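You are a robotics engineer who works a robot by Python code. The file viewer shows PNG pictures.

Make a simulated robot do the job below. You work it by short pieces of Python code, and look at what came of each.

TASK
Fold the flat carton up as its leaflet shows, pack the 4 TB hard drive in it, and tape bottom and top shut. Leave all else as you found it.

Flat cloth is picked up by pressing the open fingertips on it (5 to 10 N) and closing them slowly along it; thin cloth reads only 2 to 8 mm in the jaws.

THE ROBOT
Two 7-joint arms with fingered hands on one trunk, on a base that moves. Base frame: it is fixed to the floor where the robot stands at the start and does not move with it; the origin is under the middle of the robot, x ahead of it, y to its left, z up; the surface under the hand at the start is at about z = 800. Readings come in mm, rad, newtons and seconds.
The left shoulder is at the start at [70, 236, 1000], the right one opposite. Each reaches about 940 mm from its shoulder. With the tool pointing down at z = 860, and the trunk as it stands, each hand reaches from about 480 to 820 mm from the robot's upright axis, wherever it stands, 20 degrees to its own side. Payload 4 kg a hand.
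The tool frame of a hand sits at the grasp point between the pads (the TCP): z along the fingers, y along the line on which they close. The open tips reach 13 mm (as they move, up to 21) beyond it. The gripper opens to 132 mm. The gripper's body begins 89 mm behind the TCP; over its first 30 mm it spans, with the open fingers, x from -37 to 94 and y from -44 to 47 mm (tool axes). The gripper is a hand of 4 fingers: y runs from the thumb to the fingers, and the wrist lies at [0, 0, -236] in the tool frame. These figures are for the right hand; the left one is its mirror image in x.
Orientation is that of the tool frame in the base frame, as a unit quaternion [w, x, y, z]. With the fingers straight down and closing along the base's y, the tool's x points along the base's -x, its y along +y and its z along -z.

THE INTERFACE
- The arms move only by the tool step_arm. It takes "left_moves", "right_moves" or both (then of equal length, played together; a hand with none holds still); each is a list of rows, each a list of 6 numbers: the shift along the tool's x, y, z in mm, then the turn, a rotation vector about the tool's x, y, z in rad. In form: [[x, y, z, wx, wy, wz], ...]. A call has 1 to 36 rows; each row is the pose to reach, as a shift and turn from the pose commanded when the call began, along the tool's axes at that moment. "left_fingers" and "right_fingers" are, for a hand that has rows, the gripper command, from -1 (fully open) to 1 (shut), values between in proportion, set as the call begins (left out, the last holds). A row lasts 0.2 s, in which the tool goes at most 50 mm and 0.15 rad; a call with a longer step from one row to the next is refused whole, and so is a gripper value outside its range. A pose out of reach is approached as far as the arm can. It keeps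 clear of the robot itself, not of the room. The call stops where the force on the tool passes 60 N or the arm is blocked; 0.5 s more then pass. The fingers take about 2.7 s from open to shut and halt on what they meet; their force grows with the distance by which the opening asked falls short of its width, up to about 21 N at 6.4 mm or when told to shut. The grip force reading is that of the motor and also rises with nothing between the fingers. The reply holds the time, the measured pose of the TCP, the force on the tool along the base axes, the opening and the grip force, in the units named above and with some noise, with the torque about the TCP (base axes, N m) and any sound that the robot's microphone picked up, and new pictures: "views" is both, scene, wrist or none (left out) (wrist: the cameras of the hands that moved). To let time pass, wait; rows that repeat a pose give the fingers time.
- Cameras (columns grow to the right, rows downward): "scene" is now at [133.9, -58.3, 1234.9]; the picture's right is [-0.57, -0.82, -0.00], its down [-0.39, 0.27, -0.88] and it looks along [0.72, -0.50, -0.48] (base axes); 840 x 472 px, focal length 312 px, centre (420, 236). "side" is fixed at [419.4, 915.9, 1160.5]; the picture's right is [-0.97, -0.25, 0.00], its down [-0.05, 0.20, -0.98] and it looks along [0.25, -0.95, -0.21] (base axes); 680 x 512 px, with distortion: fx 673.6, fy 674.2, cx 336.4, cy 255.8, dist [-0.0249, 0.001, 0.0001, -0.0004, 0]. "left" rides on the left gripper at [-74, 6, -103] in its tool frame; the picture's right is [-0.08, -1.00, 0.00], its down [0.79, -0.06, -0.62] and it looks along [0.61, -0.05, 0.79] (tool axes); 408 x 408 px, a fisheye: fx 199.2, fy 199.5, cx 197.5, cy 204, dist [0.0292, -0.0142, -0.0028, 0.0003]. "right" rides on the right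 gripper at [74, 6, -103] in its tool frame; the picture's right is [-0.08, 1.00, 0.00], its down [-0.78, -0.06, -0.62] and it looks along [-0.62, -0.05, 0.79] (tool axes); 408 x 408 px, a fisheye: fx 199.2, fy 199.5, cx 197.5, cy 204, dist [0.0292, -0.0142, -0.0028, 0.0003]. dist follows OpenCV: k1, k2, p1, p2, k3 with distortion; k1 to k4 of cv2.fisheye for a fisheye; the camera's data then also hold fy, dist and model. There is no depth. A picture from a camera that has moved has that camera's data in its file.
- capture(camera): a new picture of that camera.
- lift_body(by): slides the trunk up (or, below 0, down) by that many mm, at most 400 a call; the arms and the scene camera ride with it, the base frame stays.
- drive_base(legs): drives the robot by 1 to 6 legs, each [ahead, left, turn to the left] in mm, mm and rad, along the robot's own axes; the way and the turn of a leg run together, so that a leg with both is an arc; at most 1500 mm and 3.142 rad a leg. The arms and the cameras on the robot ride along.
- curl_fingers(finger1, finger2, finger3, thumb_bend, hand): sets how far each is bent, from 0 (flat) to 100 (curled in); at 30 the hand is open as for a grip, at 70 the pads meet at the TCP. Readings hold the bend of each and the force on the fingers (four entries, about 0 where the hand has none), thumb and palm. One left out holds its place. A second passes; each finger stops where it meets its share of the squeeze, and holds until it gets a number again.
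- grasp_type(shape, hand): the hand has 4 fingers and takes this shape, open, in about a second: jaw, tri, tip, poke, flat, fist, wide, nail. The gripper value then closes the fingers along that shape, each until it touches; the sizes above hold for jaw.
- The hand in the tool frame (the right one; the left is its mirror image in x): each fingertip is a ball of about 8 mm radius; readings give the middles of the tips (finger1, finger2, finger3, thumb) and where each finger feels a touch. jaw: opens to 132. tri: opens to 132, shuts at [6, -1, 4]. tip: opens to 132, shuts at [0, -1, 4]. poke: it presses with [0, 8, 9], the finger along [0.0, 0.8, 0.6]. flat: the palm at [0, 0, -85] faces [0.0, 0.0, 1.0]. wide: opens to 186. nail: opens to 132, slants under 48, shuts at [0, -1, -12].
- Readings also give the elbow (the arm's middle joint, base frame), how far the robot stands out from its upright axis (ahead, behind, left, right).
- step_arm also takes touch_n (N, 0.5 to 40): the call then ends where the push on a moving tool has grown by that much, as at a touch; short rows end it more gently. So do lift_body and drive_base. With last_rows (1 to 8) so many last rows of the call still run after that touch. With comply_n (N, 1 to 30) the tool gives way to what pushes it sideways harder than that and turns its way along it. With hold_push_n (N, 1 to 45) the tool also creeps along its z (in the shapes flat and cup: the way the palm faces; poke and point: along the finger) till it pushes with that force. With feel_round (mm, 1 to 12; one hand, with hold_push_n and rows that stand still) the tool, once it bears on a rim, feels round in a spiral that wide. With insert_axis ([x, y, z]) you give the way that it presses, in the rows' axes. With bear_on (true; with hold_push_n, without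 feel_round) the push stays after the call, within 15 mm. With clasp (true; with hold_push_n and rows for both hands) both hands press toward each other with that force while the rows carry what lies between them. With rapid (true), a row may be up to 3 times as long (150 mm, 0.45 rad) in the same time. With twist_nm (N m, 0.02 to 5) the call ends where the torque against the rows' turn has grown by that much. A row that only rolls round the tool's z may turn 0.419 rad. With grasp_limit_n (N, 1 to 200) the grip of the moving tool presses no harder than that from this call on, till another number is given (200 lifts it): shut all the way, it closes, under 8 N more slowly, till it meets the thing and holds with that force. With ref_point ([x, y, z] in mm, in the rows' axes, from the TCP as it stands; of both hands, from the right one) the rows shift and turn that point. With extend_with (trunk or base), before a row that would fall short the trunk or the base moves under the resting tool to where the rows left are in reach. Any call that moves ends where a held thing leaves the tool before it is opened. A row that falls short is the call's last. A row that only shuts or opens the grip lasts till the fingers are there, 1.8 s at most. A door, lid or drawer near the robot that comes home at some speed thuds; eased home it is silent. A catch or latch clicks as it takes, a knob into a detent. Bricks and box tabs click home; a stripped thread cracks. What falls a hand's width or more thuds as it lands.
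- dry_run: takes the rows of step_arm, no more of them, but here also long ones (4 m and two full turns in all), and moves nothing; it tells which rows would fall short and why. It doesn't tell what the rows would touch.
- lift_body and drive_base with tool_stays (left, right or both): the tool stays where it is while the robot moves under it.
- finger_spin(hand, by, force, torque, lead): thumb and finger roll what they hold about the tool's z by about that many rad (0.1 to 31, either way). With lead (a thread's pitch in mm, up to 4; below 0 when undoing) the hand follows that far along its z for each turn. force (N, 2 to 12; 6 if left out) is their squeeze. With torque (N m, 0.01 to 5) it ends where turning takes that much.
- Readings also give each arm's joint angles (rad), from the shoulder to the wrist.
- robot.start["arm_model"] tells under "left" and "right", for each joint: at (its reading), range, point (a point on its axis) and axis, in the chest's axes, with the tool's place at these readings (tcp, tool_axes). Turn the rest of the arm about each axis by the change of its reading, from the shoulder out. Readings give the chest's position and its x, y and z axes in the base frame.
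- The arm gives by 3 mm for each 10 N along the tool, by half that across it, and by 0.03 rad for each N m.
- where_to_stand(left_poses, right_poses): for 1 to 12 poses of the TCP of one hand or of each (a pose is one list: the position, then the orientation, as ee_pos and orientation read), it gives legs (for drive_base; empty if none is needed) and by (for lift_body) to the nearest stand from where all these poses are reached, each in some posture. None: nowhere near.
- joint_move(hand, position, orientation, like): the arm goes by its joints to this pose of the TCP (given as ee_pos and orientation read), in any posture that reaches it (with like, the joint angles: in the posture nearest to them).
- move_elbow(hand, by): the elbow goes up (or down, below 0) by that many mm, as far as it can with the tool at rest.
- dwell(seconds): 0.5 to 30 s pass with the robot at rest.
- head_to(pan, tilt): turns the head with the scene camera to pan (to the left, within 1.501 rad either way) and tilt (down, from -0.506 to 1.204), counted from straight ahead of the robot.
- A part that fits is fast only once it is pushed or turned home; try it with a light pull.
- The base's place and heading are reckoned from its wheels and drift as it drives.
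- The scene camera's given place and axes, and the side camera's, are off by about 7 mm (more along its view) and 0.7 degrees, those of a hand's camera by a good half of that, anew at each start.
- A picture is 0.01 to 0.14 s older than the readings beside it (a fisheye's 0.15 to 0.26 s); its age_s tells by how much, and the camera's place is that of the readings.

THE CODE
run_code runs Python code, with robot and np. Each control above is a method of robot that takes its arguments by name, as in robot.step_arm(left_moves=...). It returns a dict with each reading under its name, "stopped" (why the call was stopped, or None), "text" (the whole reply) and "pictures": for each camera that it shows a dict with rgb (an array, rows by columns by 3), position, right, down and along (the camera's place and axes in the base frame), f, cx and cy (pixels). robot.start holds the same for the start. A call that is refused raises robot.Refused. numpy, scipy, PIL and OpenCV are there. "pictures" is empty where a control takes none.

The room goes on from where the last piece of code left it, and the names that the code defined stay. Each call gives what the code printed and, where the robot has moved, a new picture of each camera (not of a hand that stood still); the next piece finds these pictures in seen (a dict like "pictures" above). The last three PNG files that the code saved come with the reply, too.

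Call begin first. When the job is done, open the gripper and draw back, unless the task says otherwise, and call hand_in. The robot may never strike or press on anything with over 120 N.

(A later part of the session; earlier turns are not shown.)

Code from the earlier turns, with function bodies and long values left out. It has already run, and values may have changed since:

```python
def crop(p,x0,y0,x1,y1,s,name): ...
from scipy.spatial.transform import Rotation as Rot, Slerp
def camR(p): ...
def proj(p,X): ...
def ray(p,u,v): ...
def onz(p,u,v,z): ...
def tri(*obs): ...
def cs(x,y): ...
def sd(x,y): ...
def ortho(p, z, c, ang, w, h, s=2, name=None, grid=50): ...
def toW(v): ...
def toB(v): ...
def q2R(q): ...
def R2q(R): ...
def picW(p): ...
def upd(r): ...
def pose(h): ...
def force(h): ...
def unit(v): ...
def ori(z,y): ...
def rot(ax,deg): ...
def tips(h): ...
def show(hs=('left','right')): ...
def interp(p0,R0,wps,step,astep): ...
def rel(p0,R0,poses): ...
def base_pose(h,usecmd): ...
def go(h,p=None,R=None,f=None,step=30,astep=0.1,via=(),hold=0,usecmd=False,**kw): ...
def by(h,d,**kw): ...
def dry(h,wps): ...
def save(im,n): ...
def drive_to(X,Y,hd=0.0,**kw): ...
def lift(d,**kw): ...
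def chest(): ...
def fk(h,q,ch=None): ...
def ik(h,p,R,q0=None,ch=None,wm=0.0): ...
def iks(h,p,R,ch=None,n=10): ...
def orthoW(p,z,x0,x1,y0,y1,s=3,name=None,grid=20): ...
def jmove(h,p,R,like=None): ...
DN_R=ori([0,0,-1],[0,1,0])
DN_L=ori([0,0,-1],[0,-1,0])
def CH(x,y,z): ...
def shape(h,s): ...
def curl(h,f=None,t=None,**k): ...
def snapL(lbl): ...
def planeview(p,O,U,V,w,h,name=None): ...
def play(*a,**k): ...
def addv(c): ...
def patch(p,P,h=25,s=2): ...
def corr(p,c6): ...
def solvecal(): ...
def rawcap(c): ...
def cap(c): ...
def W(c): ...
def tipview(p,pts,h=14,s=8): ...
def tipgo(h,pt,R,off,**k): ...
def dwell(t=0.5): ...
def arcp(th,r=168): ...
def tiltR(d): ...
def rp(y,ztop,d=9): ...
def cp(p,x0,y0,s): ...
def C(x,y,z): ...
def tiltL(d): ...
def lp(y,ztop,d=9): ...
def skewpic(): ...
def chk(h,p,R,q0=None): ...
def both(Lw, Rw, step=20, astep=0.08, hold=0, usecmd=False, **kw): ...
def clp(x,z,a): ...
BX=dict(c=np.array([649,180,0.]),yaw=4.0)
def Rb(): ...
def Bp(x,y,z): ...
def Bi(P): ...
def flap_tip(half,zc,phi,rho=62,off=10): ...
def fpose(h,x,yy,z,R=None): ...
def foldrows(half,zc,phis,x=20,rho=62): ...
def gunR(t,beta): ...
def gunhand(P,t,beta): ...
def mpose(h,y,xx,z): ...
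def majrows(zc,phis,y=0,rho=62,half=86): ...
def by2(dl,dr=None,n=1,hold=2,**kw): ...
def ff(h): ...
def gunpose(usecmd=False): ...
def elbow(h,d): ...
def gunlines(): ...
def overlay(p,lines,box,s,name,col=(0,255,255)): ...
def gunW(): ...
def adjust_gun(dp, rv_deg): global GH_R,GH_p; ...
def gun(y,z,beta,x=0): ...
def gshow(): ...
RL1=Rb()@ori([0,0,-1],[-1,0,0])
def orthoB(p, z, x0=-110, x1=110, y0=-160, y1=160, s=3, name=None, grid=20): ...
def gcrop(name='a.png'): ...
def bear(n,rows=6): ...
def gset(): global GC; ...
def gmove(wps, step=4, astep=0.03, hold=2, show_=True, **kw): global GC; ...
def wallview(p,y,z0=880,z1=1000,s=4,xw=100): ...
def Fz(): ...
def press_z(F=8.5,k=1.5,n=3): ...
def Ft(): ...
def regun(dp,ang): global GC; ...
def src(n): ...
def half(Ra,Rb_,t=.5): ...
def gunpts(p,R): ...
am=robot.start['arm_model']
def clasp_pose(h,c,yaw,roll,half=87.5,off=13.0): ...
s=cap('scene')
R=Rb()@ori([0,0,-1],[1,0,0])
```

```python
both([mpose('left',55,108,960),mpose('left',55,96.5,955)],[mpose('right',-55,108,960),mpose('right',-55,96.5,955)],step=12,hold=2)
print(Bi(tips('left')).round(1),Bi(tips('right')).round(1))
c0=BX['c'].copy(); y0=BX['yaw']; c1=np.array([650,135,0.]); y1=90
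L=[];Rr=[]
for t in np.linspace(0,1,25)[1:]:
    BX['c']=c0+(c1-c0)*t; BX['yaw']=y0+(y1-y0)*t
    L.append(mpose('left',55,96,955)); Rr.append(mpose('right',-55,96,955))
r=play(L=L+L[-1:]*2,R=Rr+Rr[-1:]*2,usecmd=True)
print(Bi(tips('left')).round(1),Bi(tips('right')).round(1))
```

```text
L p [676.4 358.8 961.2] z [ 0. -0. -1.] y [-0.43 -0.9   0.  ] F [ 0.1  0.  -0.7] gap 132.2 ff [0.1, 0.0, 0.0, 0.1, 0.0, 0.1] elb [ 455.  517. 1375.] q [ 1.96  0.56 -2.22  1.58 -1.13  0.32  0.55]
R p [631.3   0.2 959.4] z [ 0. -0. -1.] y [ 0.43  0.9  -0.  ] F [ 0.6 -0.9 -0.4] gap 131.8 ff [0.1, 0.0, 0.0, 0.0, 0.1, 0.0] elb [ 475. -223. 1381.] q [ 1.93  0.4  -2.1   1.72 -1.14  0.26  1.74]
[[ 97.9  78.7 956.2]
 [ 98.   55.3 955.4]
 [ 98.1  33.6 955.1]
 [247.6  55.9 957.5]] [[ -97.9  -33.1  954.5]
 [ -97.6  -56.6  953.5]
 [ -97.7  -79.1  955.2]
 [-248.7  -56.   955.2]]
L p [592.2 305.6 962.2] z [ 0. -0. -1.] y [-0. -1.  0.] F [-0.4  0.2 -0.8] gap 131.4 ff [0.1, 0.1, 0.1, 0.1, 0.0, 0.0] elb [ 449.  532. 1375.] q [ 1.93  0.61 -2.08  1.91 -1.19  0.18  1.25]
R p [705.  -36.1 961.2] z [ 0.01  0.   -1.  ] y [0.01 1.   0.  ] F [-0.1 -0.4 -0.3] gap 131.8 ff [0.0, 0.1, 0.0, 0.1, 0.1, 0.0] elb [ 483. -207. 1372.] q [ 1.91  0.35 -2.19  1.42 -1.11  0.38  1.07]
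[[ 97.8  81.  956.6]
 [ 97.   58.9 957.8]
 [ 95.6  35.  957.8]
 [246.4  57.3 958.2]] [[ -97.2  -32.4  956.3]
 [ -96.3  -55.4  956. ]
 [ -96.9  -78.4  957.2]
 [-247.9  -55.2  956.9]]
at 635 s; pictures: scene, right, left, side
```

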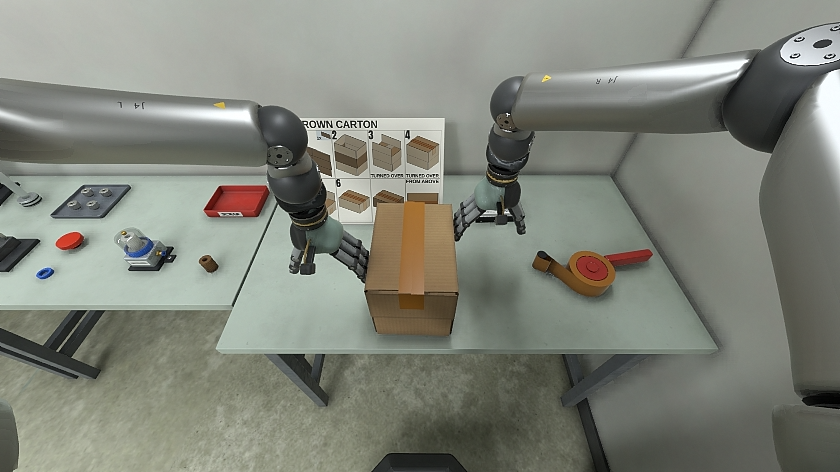

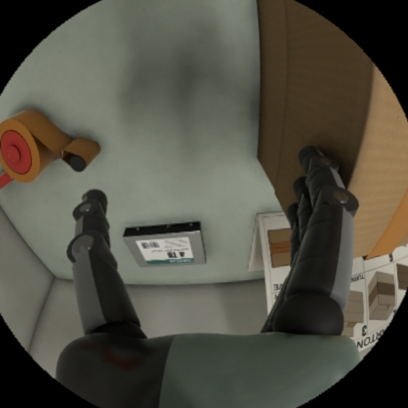

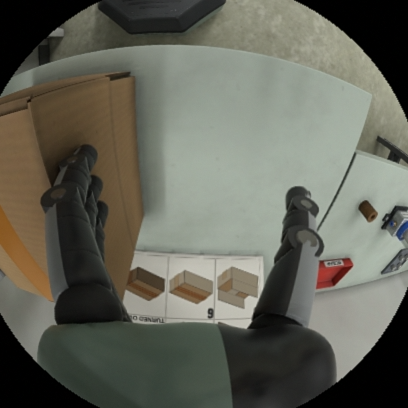

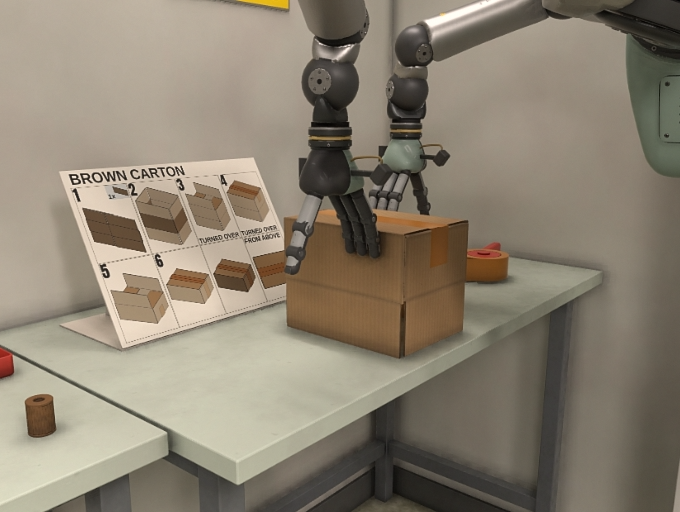

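```python
both([mpose('left',55,115,957),mpose('left',55,125,1060)],[mpose('right',-55,115,957),mpose('right',-55,125,1060)],step=20,quiet=True)
s=cap('scene'); orthoB(s,989,name='a.png')
lift(-50)
for z in (914,1010,875):
  for h in('left','right'):
    c=[650,135,z] if z>900 else [630,200,z]
    chk(h,*clasp_pose(h,c,90,0),q0=[0.9,0.8,-1.2,1.2,-.5,1.1,-1])
Lw=[clasp_pose('left',[650,135,1030],90,0,off=60)]; Rw=[clasp_pose('right',[650,135,1030],90,0,off=60)]
dry('left',Lw); dry('right',Rw)
```

```text
chest [  95.31  121.96 1228.7 ] None
left q [ 0.83  0.83 -1.17  1.3  -0.58  1.06 -0.96] err 0.0 m 0.88 elb [ 359.  596. 1063.] j5 [611. 510. 970.] j6 [650. 472. 914.]
right q [ 0.81  0.8  -1.15  1.32 -0.57  1.02 -0.95] err 0.0 m 0.89 elb [ 362. -340. 1057.] j5 [ 611. -243.  968.] j6 [ 650. -202.  914.]
left q [ 0.86  0.94 -1.04  1.53 -0.56  0.97 -0.75] err 0.0 m 0.91 elb [ 345.  623. 1091.] j5 [ 603.  516. 1054.] j6 [ 650.  472. 1010.]
right q [ 0.85  0.9  -1.03  1.55 -0.55  0.92 -0.74] err 0.0 m 0.92 elb [ 350. -368. 1086.] j5 [ 604. -249. 1052.] j6 [ 650. -202. 1010.]
left q [ 0.83  0.88 -1.29  1.18 -0.58  1.24 -1.07] err 0.0 m 0.77 elb [ 349.  608. 1070.] j5 [595. 562. 940.] j6 [630. 537. 875.]
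right q [ 0.73  0.69 -1.14  1.33 -0.55  0.9  -1.01] err 0.0 m 0.92 elb [ 363. -310. 1024.] j5 [ 597. -186.  927.] j6 [ 630. -137.  875.]
every row is in reach
left fingertips at the last pose, as now bent (base frame): [[640.0, 7.0, 1007.0], [640.0, 8.0, 1030.0], [640.0, 8.0, 1053.0], [776.0, -55.0, 1030.0]]
every row is in reach
right fingertips at the last pose, as now bent (base frame): [[519.0, -250.0, 1007.0], [519.0, -250.0, 1030.0], [519.0, -250.0, 1053.0], [655.0, -314.0, 1029.0]]
at 638 s; pictures: scene, right, left, side, a.png
```

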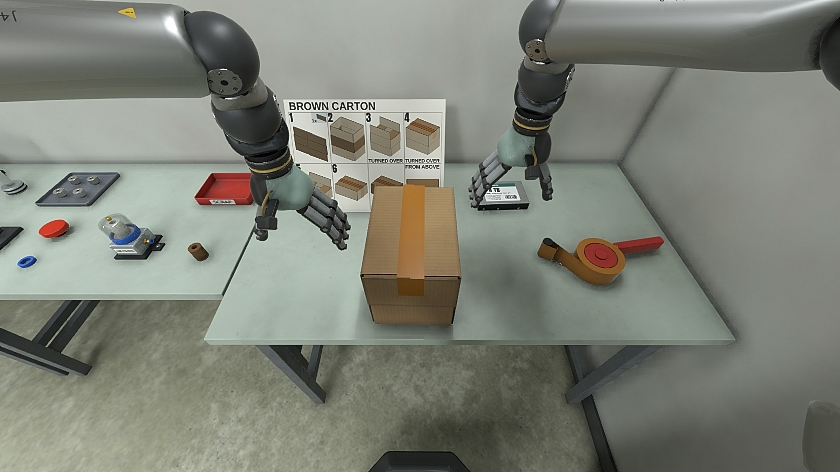

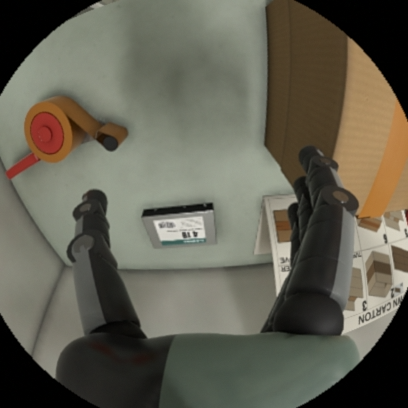

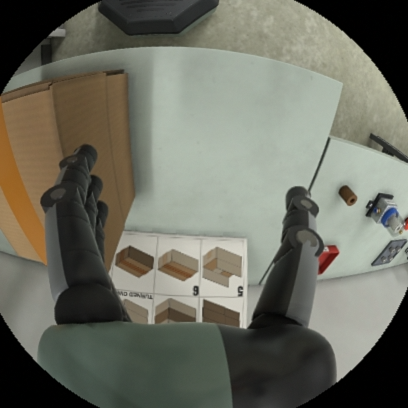

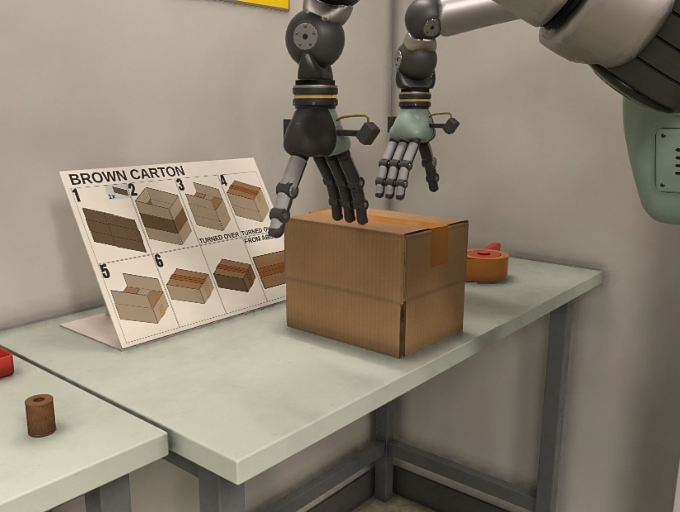

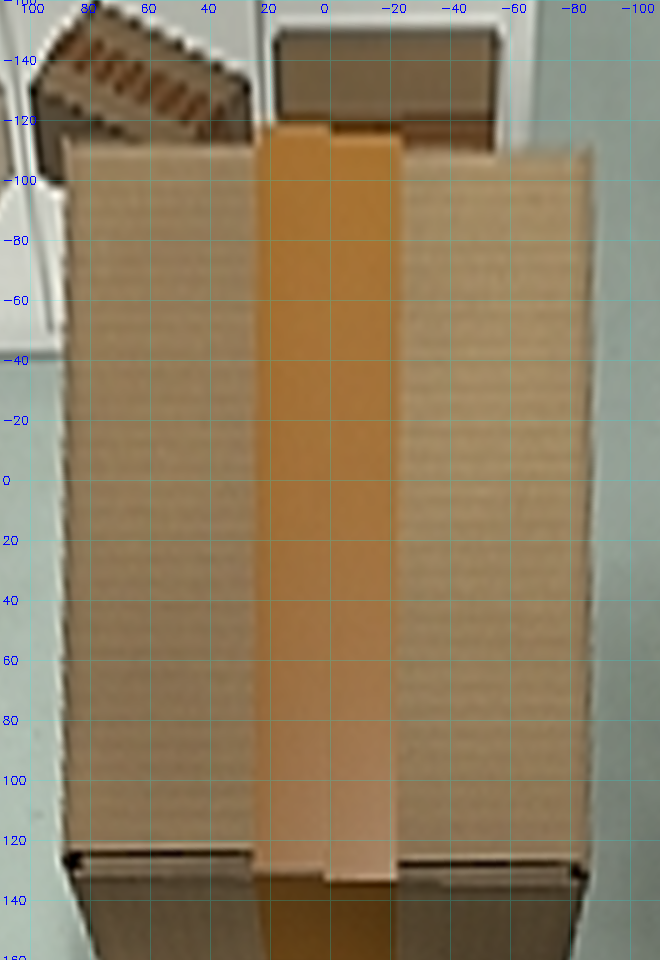

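```python
BX['c']=np.array([643,136,0.]); BX['yaw']=90
r=go('left',*clasp_pose('left',[640,200,1030],90,0,off=50),f=-0.06,step=25)
go('right',*mpose('right',0,112,1010),quiet=True)
go('right',*mpose('right',0,106,905),step=20,quiet=True)
BX['c']=np.array([640,200,0.])
go('right',*mpose('right',0,96,905),step=6,hold=2)
go('right',*mpose('right',0,115,905),step=10,quiet=True)
go('right',*mpose('right',0,120,1030),step=25,quiet=True)
r=go('right',*clasp_pose('right',[640,200,1030],90,0,off=45),f=-0.06,step=25)
s=cap('scene'); orthoB(s,989,name='a.png')
```

```text
L p [ 640.4  337.  1030.4] z [-0. -1. -0.] y [-1.  0. -0.] F [-0.5  1.1  0.3] gap 69.4 ff [0.0, 0.0, 0.0, 0.1, 0.0, 0.0] elb [ 332.  661. 1185.] q [ 1.38  1.13 -1.93  1.49  0.43  1.22 -0.12]
R p [639.3  28.4 910.8] z [ 0. -0. -1.] y [-0.  1. -0.] F [ 1.2 -0.3  0. ] gap 131.8 ff [0.1, 0.3, 0.1, 0.1, 0.0, 0.0] elb [ 487. -195. 1330.] q [ 1.92  0.32 -2.1   1.65 -1.13  0.29  1.31]
R p [ 638.5   65.6 1030.8] z [-0.  1.  0.] y [-1. -0. -0.] F [ 0.3 -0.6  0.6] gap 70.1 ff [0.0, 0.0, 0.0, 0.0, 0.1, 0.0] elb [ 387. -377. 1185.] q [ 1.44  0.94 -1.99  1.68  0.38  0.84 -0.2 ]
at 657 s; pictures: scene, right, left, side, a.png
```

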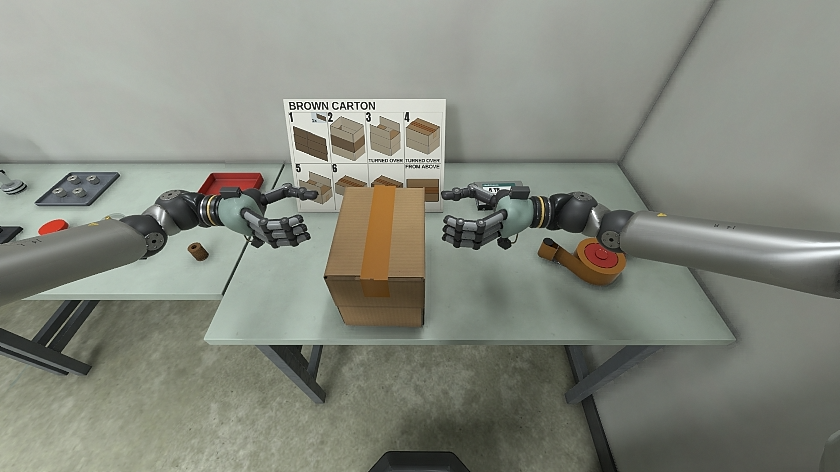

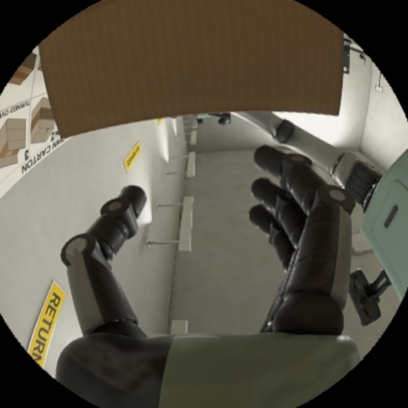

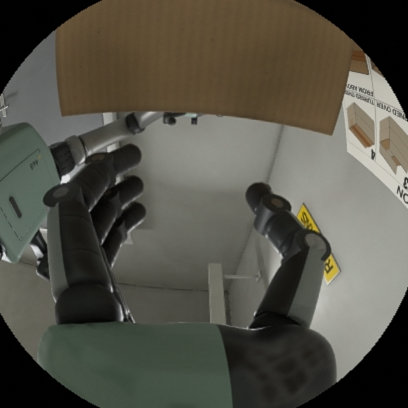

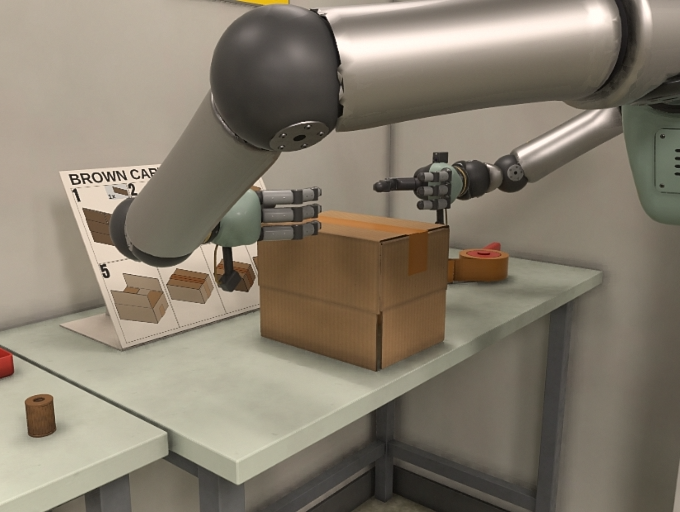

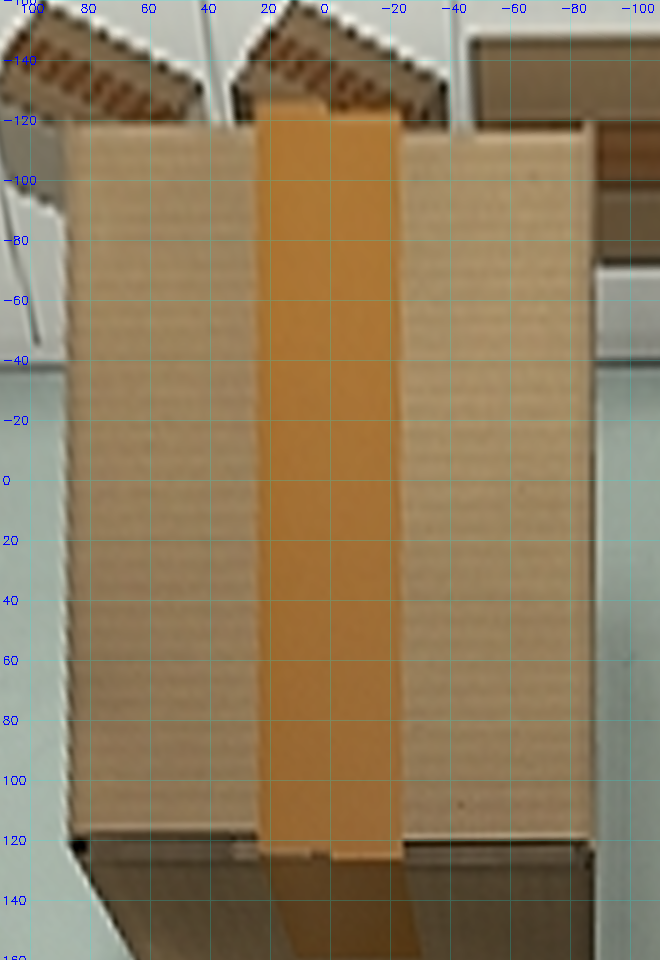

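```python
c=[640,200,917]
both([clasp_pose('left',c,90,0,off=42)],[clasp_pose('right',c,90,0,off=42)],step=20)
elbow('left',-70); elbow('right',-70)
for h in('left','right'):
    p,R=pose(h); print(h,((tips(h)-p)@R).round(1).tolist())
```

```text
L p [640.8 330.  915.8] z [ 0. -1. -0.] y [-1. -0. -0.] F [-0.6  0.6  0.3] gap 69.4 ff [0.0, 0.1, 0.0, 0.0, 0.0, 0.1] elb [ 353.  629. 1120.] q [ 1.09  0.98 -1.83  1.25  0.52  1.27 -0.2 ]
R p [638.9  72.3 915.8] z [0. 1. 0.] y [-1.  0. -0.] F [ 0.8 -0.5 -0.3] gap 70.1 ff [0.1, 0.0, 0.1, 0.0, 0.0, 0.0] elb [ 407. -338. 1116.] q [ 1.21  0.79 -2.    1.43  0.51  0.91 -0.26]
L p [641.2 330.4 918.1] z [ 0.01 -1.    0.  ] y [-1.   -0.01  0.  ] F [-0.4  0.3  0.9] gap 69.4 ff [0.0, 0.1, 0.0, 0.0, 0.0, 0.0] elb [ 358.  606. 1078.] q [ 0.86  0.87 -1.09  1.09 -1.09  1.23 -1.4 ]
R p [640.1  72.3 916.5] z [0.   1.   0.01] y [-1.  0.  0.] F [-0.7  0.6 -0.6] gap 70.1 ff [0.0, 0.1, 0.0, 0.0, 0.1, 0.1] elb [ 358. -342. 1055.] q [ 0.81  0.8  -1.21  1.44 -0.41  0.93 -0.83]
left [[-23.3, 42.4, 4.9], [0.1, 42.8, 4.4], [22.6, 42.7, 5.1], [0.3, -43.7, 3.8]]
right [[22.3, 42.9, 5.2], [-0.7, 43.8, 4.8], [-23.5, 41.7, 4.3], [0.5, -45.2, 4.3]]
at 664 s; pictures: scene, right, left, side
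```

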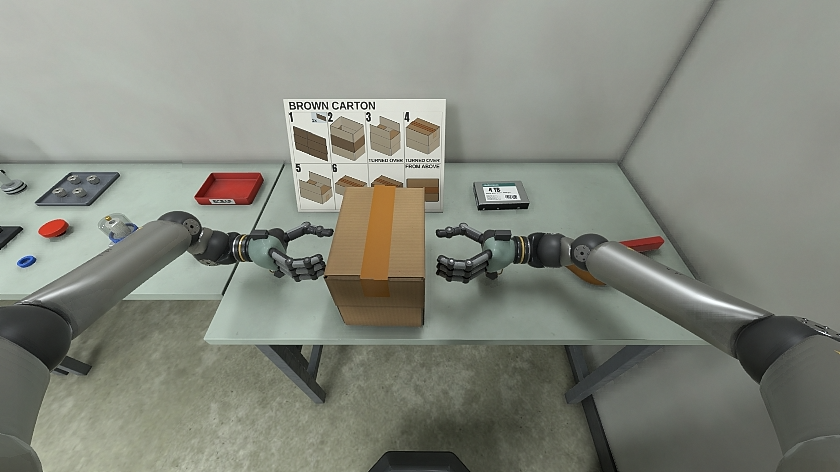

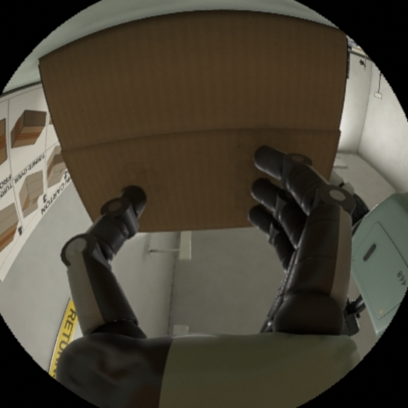

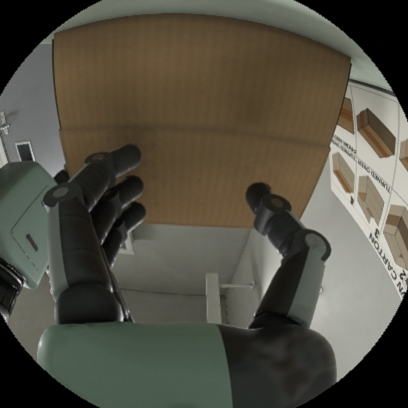

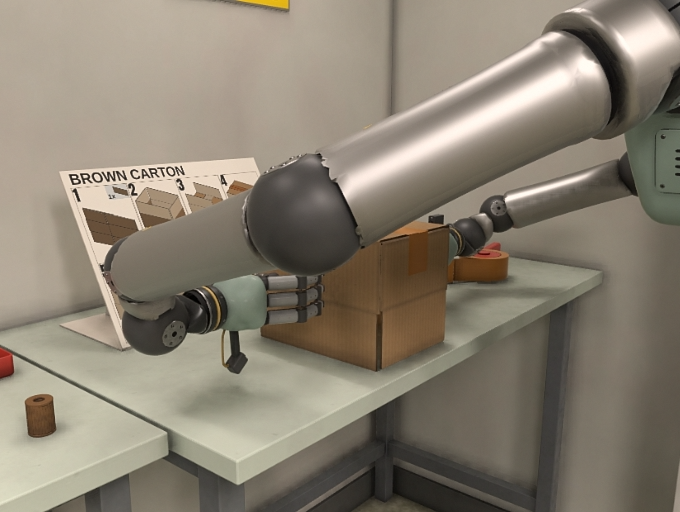

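```python
TIL=Rot.from_rotvec([-0.012,0,0]).as_matrix()
def cl(h,c,roll,off,yaw=90):
    p,R=clasp_pose(h,c,yaw,roll,off=off); return p,R@TIL
c=[640,200,917]
both([cl('left',c,0,17)],[cl('right',c,0,17)],step=8,hold=2,quiet=True)
for off in (13,10.5,8.5):
    r=both([cl('left',c,0,off)],[cl('right',c,0,off)],step=1.5,hold=3,usecmd=True)
    if abs(force('left')[1])>8: break
OFF=off
```

```text
L p [640.3 302.8 914.1] z [-0.01 -1.    0.  ] y [-1.    0.01  0.  ] F [0.4 2.5 0.7] gap 69.3 ff [0.1, 1.9, 0.2, 0.0, 1.4, 0.1] elb [ 358.  601. 1067.] q [ 0.82  0.84 -1.03  1.13 -1.07  1.16 -1.36]
R p [640.3  97.9 917.8] z [-0.  1. -0.] y [-1. -0.  0.] F [ 0.4 -3.3 -0.2] gap 70.0 ff [0.6, 1.2, 1.3, 0.0, 0.7, 0.1] elb [ 368. -333. 1055.] q [ 0.83  0.76 -1.22  1.44 -0.41  0.88 -0.83]
L p [640.2 302.3 914.1] z [-0.01 -1.   -0.  ] y [-1.    0.01  0.  ] F [0.6 8.8 1.3] gap 69.3 ff [1.4, 0.0, 3.0, 0.0, 4.5, 0.0] elb [ 357.  599. 1067.] q [ 0.82  0.84 -1.02  1.13 -1.07  1.16 -1.36]
R p [640.3  97.  918.9] z [-0.01  1.   -0.  ] y [-1.   -0.01  0.  ] F [-0.  -8.7  1.2] gap 69.9 ff [0.0, 0.0, 5.4, 0.0, 3.8, 0.1] elb [ 369. -331. 1052.] q [ 0.83  0.75 -1.23  1.43 -0.41  0.89 -0.83]
at 668 s; pictures: scene, right, left, side
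```

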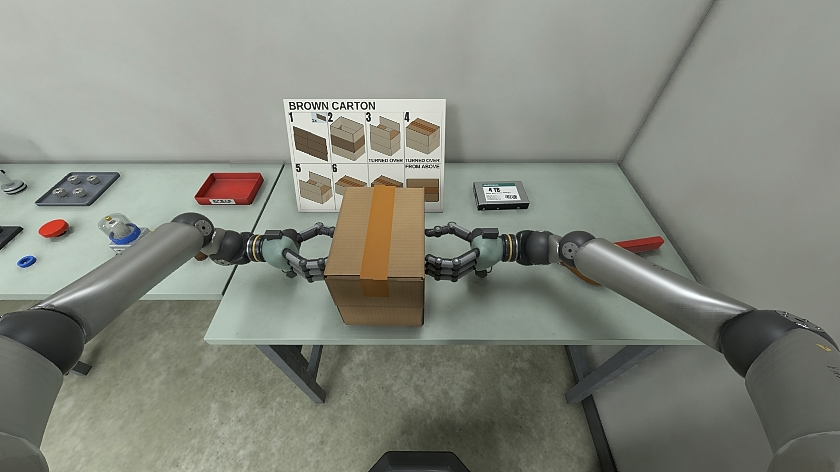

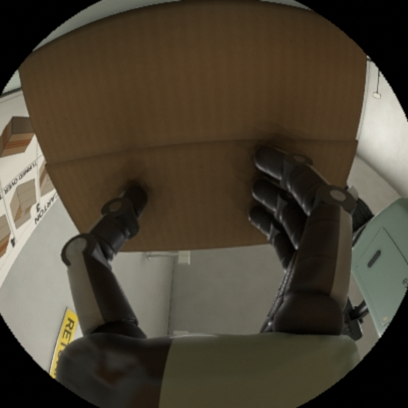

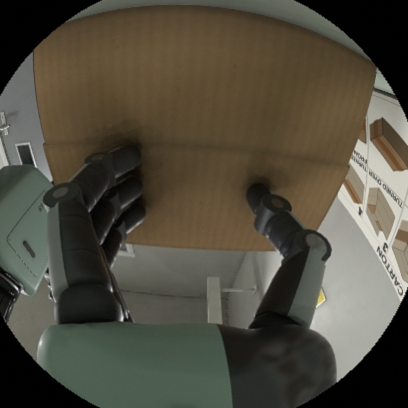

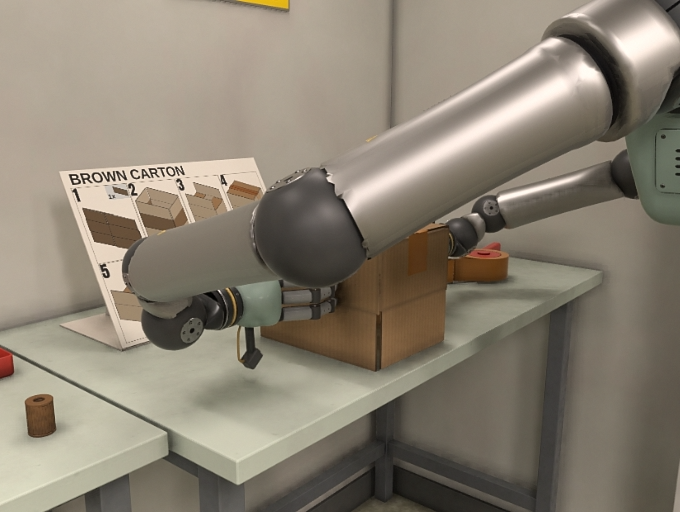

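```python
OFF=10.0
def cmove(wps,step=8,astep=0.06,hold=2,**kw):
    return both([cl('left',c,ro,OFF,yw) for c,ro,yw in wps],[cl('right',c,ro,OFF,yw) for c,ro,yw in wps],step=step,astep=astep,hold=hold,usecmd=True,**kw)
r=cmove([([640,200,930],0,90)],step=3)
if not r['stopped']: r=cmove([([630,200,1005],0,90)])
if not r['stopped'] and min(abs(force('left')[1]),abs(force('right')[1]))>5: r=cmove([([630,200,1005],45,90)])
if not r['stopped'] and min(abs(force('left')[1]),abs(force('right')[1]))>5: r=cmove([([630,200,1005],90,90)])
```

```text
L p [641.  301.4 926.1] z [-0.01 -1.   -0.  ] y [-1.    0.01  0.  ] F [ 0.5 10.5 -2.3] gap 70.8 ff [2.0, 1.7, 2.7, 0.1, 4.4, 0.1] elb [ 350.  605. 1069.] q [ 0.8   0.85 -0.97  1.18 -1.08  1.13 -1.32]
R p [640.4  97.1 929.5] z [-0.  1. -0.] y [-1. -0.  0.] F [  0.1 -10.7   0.1] gap 70.0 ff [0.6, 0.0, 6.6, 0.0, 3.4, 0.0] elb [ 370. -332. 1054.] q [ 0.83  0.77 -1.21  1.46 -0.41  0.87 -0.81]
L p [ 629.5  303.1 1002.9] z [-0.01 -1.    0.  ] y [-1.    0.01  0.  ] F [-0.3 11.5 -0.3] gap 69.8 ff [0.1, 0.4, 5.5, 0.1, 4.7, 0.0] elb [ 324.  623. 1070.] q [ 0.69  0.92 -0.68  1.41 -1.1   1.02 -1.13]
R p [ 631.7   97.6 1005.7] z [-0.01  1.   -0.  ] y [-1.   -0.01  0.  ] F [ -0.8 -11.1  -0.9] gap 71.0 ff [0.0, 0.4, 6.1, 0.0, 4.1, 0.0] elb [ 362. -356. 1074.] q [ 0.85  0.85 -1.1   1.66 -0.44  0.78 -0.67]
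L p [ 629.1  303.2 1003.4] z [-0.01 -1.    0.01] y [-0.71  0.02  0.71] F [ 0.1 12.6  0. ] gap 69.7 ff [2.3, 4.0, 0.8, 0.0, 4.5, 0.0] elb [ 326.  614. 1059.] q [ 0.66  0.88 -0.59  1.38 -1.21  0.98 -0.41]
R p [ 632.    97.5 1005.4] z [-0.  1. -0.] y [-0.71 -0.    0.71] F [ -0.1 -11.8  -1.5] gap 70.2 ff [5.5, 0.1, 1.3, 0.0, 5.1, 0.0] elb [ 353. -345. 1055.] q [ 0.76  0.81 -0.94  1.65 -0.59  0.75  0.03]
L p [ 630.3  302.8 1004.2] z [-0.   -1.    0.02] y [-0.    0.02  1.  ] F [-0.5 12.6  1.7] gap 69.5 ff [6.8, 0.0, 0.8, 0.1, 5.3, 0.0] elb [ 323.  614. 1056.] q [ 0.64  0.87 -0.55  1.39 -1.22  0.96  0.37]
R p [ 632.9   97.3 1004.2] z [0.01 1.   0.01] y [ 0.   -0.01  1.  ] F [  1.3 -13.1  -1.5] gap 69.2 ff [2.7, 0.0, 2.4, 0.0, 7.7, 0.1] elb [ 347. -334. 1030.] q [ 0.67  0.75 -0.77  1.64 -0.74  0.7   0.73]
at 679 s; pictures: scene, right, left, side
```

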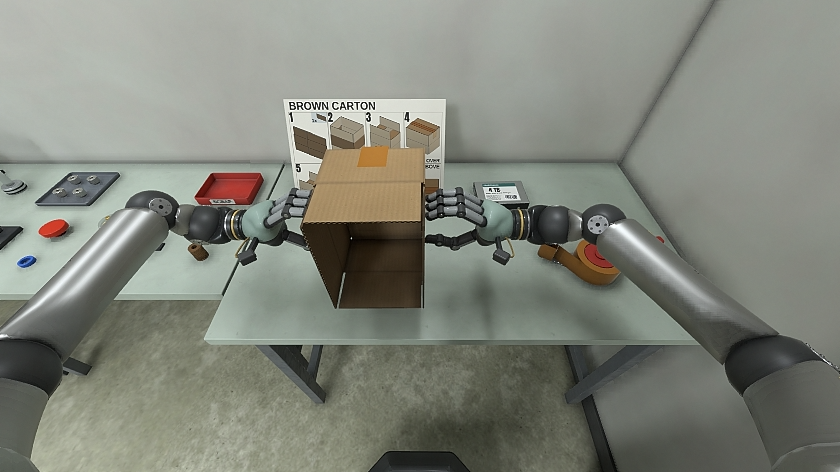

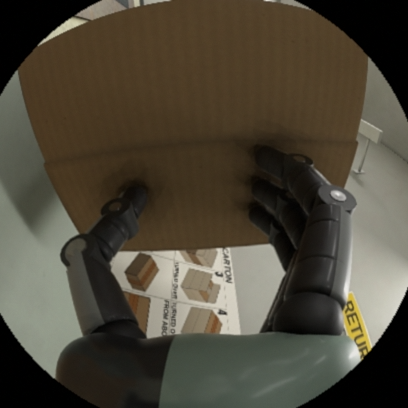

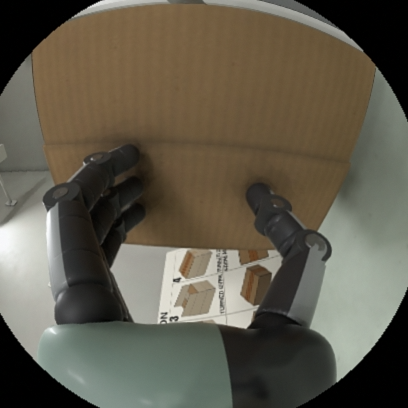

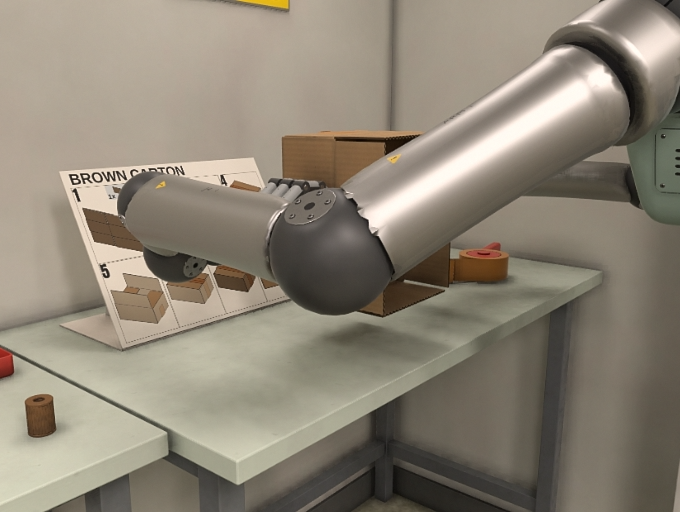

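```python
r=cmove([([630,200,1005],135,90)])
if not r['stopped'] and min(abs(force('left')[1]),abs(force('right')[1]))>5: r=cmove([([630,200,1005],180,90)])
if not r['stopped'] and min(abs(force('left')[1]),abs(force('right')[1]))>5: r=cmove([([635,200,905],180,90)])
```

```text
L p [ 631.7  302.2 1003. ] z [ 0.01 -1.    0.01] y [0.7  0.02 0.71] F [ 0.4 13.2  0.8] gap 70.2 ff [5.8, 1.6, 0.0, 0.0, 5.3, 0.0] elb [ 319.  609. 1051.] q [ 0.61  0.86 -0.52  1.4  -1.23  0.94  1.16]
R p [ 632.1   97.8 1004.9] z [0.01 1.   0.  ] y [ 0.71 -0.01  0.7 ] F [ -0.5 -12.6  -2.3] gap 68.7 ff [2.9, 0.0, 1.2, 0.0, 8.6, 0.0] elb [ 341. -318. 1009.] q [ 0.6   0.68 -0.62  1.62 -0.91  0.65  1.44]
L p [ 631.4  302.5 1003.5] z [ 0.02 -1.    0.  ] y [1.   0.02 0.  ] F [ 0.4 12.2  0.9] gap 69.7 ff [4.8, 0.7, 0.0, 0.0, 5.9, 0.0] elb [ 320.  615. 1053.] q [ 0.61  0.88 -0.53  1.42 -1.19  0.94  1.97]
R p [ 632.1   98.1 1005.4] z [ 0.01  1.   -0.01] y [ 1.   -0.01 -0.  ] F [ -1.  -11.4  -2.5] gap 68.8 ff [0.1, 0.0, 4.0, 0.0, 7.5, 0.1] elb [ 341. -297.  995.] q [ 0.56  0.6  -0.49  1.59 -1.06  0.58  2.15]
L p [635.2 301.9 902.3] z [ 0.01 -1.    0.  ] y [ 1.    0.01 -0.  ] F [-0.6 10.8  0.3] gap 69.3 ff [3.6, 0.2, 0.0, 0.0, 7.4, 0.0] elb [ 351.  590. 1049.] q [ 0.74  0.8  -0.88  1.1  -1.21  1.08  1.66]
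R p [637.1  98.3 904.4] z [ 0.01  1.   -0.01] y [ 1.   -0.01 -0.  ] F [ -1.1 -11.6  -0.9] gap 69.4 ff [0.0, 1.8, 0.7, 0.0, 8.7, 0.0] elb [ 346. -280.  990.] q [ 0.57  0.56 -0.66  1.32 -1.06  0.69  1.88]
at 689 s; pictures: scene, right, left, side
```

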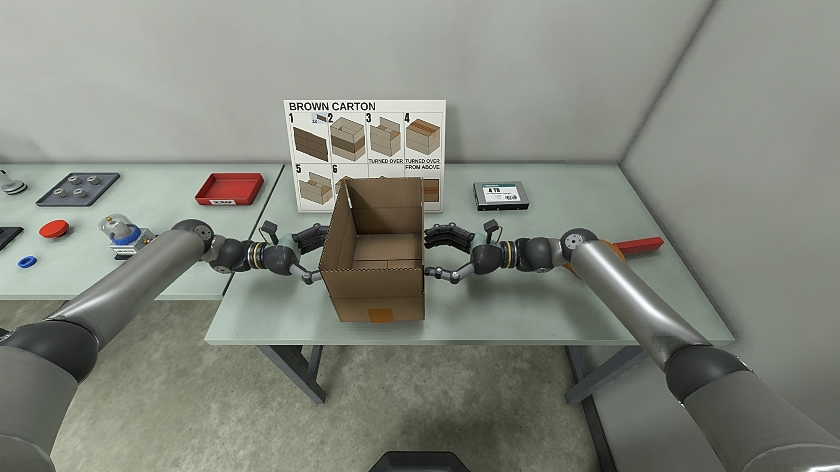

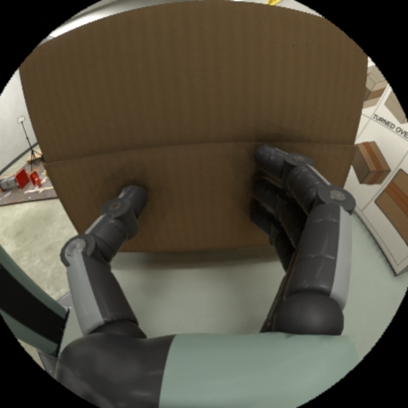

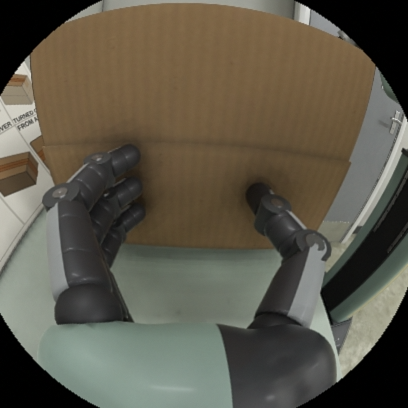

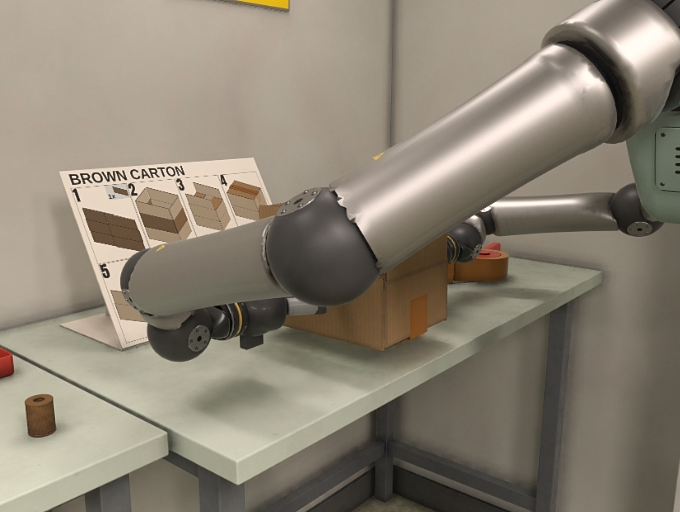

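```python
s=cap('side'); crop(s,130,270,400,400,4,'a.png')
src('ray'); 
p,R=pose('left')
for dz in(-100,-120,-140): 
    print(dz,[np.round(proj(s,p+R@[x,0,dz]),1).tolist() for x in (0,40,50,60,70)])
print([np.round(proj(s,p+R@[x,0,-236]),1).tolist() for x in (0,30,40,50,60)])
```

```text
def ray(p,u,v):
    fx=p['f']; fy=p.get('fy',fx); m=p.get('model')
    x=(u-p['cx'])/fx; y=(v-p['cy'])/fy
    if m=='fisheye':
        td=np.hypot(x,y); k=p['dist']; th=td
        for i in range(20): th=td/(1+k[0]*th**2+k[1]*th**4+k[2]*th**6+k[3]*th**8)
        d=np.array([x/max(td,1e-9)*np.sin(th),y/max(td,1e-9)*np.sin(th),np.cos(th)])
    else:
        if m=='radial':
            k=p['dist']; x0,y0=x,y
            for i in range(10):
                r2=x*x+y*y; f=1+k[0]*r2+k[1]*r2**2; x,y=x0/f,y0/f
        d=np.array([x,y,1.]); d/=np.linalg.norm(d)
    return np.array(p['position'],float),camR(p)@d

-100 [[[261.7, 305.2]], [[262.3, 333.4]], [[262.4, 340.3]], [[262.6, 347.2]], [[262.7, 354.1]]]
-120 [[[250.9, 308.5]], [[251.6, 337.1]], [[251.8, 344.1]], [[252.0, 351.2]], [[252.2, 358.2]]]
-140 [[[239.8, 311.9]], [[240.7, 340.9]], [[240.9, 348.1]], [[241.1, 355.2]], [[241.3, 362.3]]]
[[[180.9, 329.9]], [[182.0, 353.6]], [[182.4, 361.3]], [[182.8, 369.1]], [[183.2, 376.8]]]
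at 689 s; pictures: a.png
```

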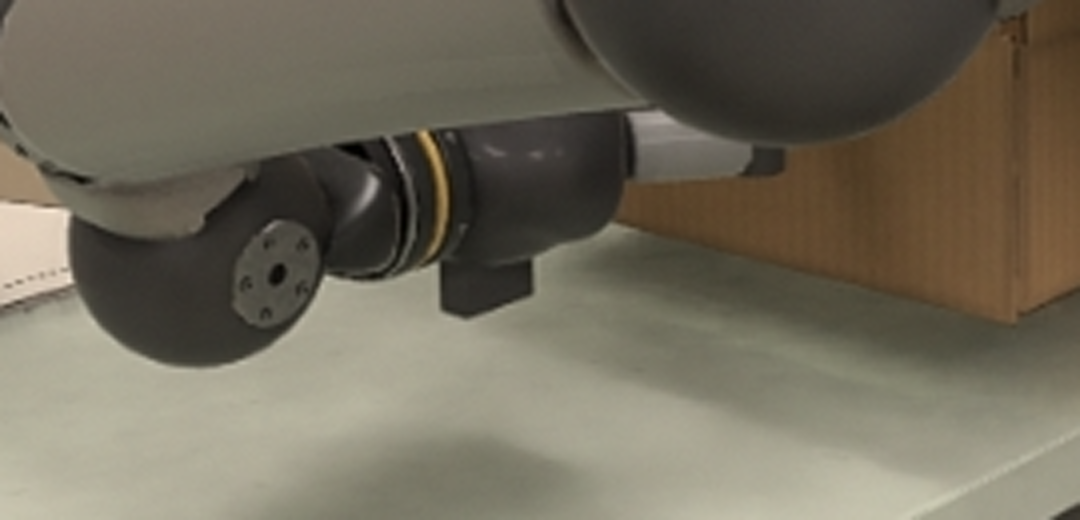

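```python
r=cmove([([635,200,878],180,90)],step=5)
for z in (875,873,871,869):
    r=cmove([([635,200,z],180,90)],step=1.5,hold=3)
    if force('left')[2]+force('right')[2]>1.5 or r['stopped']: break
print(z)
```

```text
L p [634.3 302.2 876. ] z [ 0.01 -1.    0.  ] y [1.   0.01 0.  ] F [-0.   9.3 -0.8] gap 69.7 ff [2.9, 0.0, 0.0, 0.1, 6.5, 0.0] elb [ 362.  580. 1056.] q [ 0.79  0.76 -1.03  0.99 -1.19  1.16  1.59]
R p [635.7  97.6 878.1] z [ 0.01  1.   -0.01] y [ 1.   -0.01 -0.  ] F [ 0.2 -9.7 -0.7] gap 69.6 ff [0.0, 0.7, 1.6, 0.1, 6.8, 0.0] elb [ 355. -278.  984.] q [ 0.58  0.54 -0.71  1.23 -1.06  0.73  1.81]
L p [635.2 302.8 875. ] z [ 0.02 -1.    0.  ] y [1.   0.02 0.  ] F [-1.2 10.   0.9] gap 69.2 ff [2.5, 0.1, 0.0, 0.0, 7.5, 0.0] elb [ 366.  578. 1055.] q [ 0.8   0.76 -1.04  0.98 -1.19  1.17  1.58]
R p [635.9  98.  873.7] z [ 0.01  1.   -0.01] y [ 1.   -0.01  0.  ] F [ 0.1 -9.5 -0.8] gap 69.6 ff [0.7, 0.0, 1.8, 0.0, 7.8, 0.0] elb [ 351. -273.  989.] q [ 0.59  0.54 -0.72  1.22 -1.06  0.74  1.8 ]
L p [635.4 301.9 871.6] z [ 0.01 -1.    0.  ] y [ 1.    0.01 -0.  ] F [0.8 9.5 1.7] gap 69.6 ff [1.9, 0.8, 0.1, 0.0, 7.2, 0.0] elb [ 370.  578. 1052.] q [ 0.81  0.76 -1.07  0.96 -1.18  1.19  1.58]
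R p [636.7  96.2 872.9] z [ 0.01  1.   -0.01] y [ 1.   -0.01  0.  ] F [-0.4 -9.7 -1.4] gap 70.2 ff [2.3, 0.1, 0.7, 0.1, 7.3, 0.0] elb [ 351. -273.  989.] q [ 0.59  0.54 -0.73  1.21 -1.06  0.74  1.79]
L p [635.9 301.4 870. ] z [ 0.01 -1.    0.  ] y [ 1.    0.01 -0.  ] F [-0.4  9.   2.4] gap 70.4 ff [0.0, 3.3, 0.0, 0.0, 6.4, 0.1] elb [ 366.  574. 1053.] q [ 0.81  0.75 -1.07  0.96 -1.18  1.19  1.58]
R p [636.   97.2 871.8] z [ 0.01  1.   -0.01] y [ 1.   -0.01  0.  ] F [ -0.1 -10.4   0.3] gap 69.8 ff [2.7, 0.0, 0.1, 0.0, 7.3, 0.0] elb [ 351. -273.  989.] q [ 0.59  0.54 -0.73  1.2  -1.06  0.74  1.79]
871
at 695 s; pictures: scene, right, left, side
```

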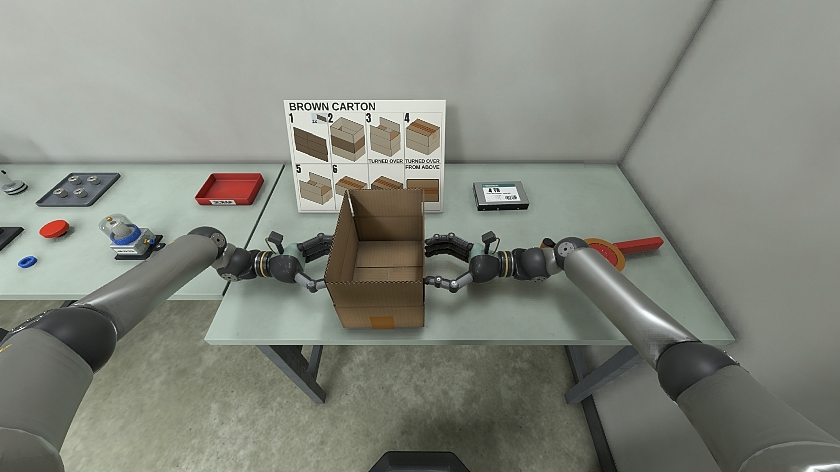

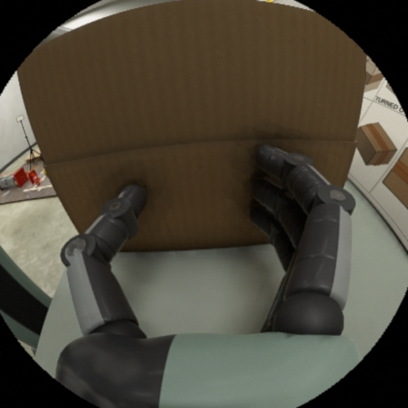

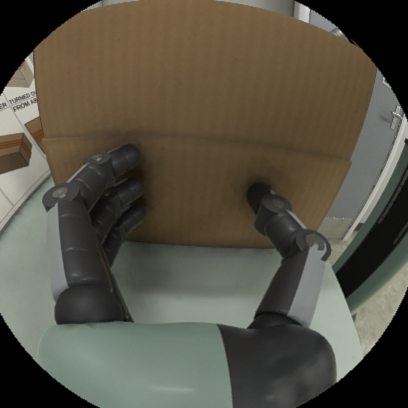

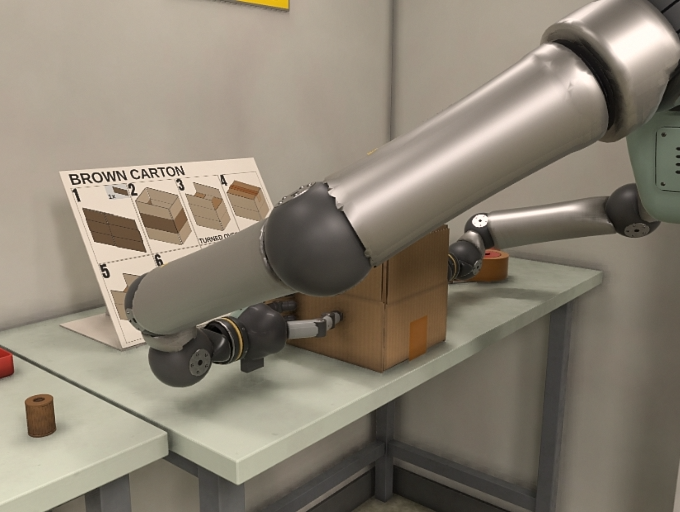

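```python
c=[635,200,871]
r=both([cl('left',c,180,16)],[cl('right',c,180,16)],step=1.5,hold=1,usecmd=True,quiet=True)
r=both([cl('left',[635,200,880],180,26),cl('left',[635,200,960],180,40),cl('left',[635,200,1040],180,50)],[cl('right',[635,200,880],180,26),cl('right',[635,200,960],180,40),cl('right',[635,200,1040],180,50)],step=12)
if not r['stopped']:
    r=both([cl('left',[635,200,1050],90,55)],[cl('right',[635,200,1050],90,55)],astep=0.12)
    RLd=ori([0,0,-1],[0,-1,0]); RRd=ori([0,0,-1],[0,1,0])
    dry('left',[(np.array([620,420,1080.]),RLd)]); dry('right',[(np.array([620,-30,1080.]),RRd)])
```

```text
L p [ 634.3  337.3 1041.6] z [ 0.01 -1.    0.  ] y [1.   0.01 0.  ] F [-0.1 -0.2  1.3] gap 71.0 ff [0.1, 0.0, 0.0, 0.0, 0.0, 0.0] elb [ 316.  635. 1083.] q [ 0.7   0.96 -0.57  1.41 -1.21  1.03  2.01]
R p [ 635.3   62.  1039.6] z [0.02 1.   0.  ] y [ 1.   -0.02 -0.  ] F [0.3 0.6 0. ] gap 69.7 ff [0.0, 0.1, 0.0, 0.0, 0.0, 0.0] elb [ 337. -316. 1009.] q [ 0.57  0.67 -0.42  1.63 -1.09  0.64  2.22]
L p [ 634.3  342.4 1049.9] z [-0.   -1.    0.01] y [0.01 0.01 1.  ] F [ 0.  -0.5 -0.9] gap 71.0 ff [0.0, 0.1, 0.1, 0.0, 0.0, 0.0] elb [ 311.  657. 1121.] q [ 0.84  1.1  -0.9   1.48 -0.8   1.18  0.7 ]
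R p [ 633.4   55.7 1050.3] z [-0.01  1.    0.01] y [-0.01 -0.01  1.  ] F [ 0.1  0.  -0.1] gap 69.7 ff [0.1, 0.0, 0.0, 0.0, 0.1, 0.0] elb [ 341. -354. 1051.] q [ 0.69  0.82 -0.67  1.67 -0.82  0.77  0.78]
every row is in reach
left fingertips at the last pose, as now bent (base frame): [[700.0, 89.0, 1074.0], [721.0, 80.0, 1074.0], [742.0, 70.0, 1075.0], [758.0, 159.0, 1075.0]]
every row is in reach
right fingertips at the last pose, as now bent (base frame): [[547.0, -239.0, 1075.0], [568.0, -250.0, 1075.0], [589.0, -259.0, 1075.0], [531.0, -329.0, 1076.0]]
at 704 s; pictures: scene, right, left, side
```

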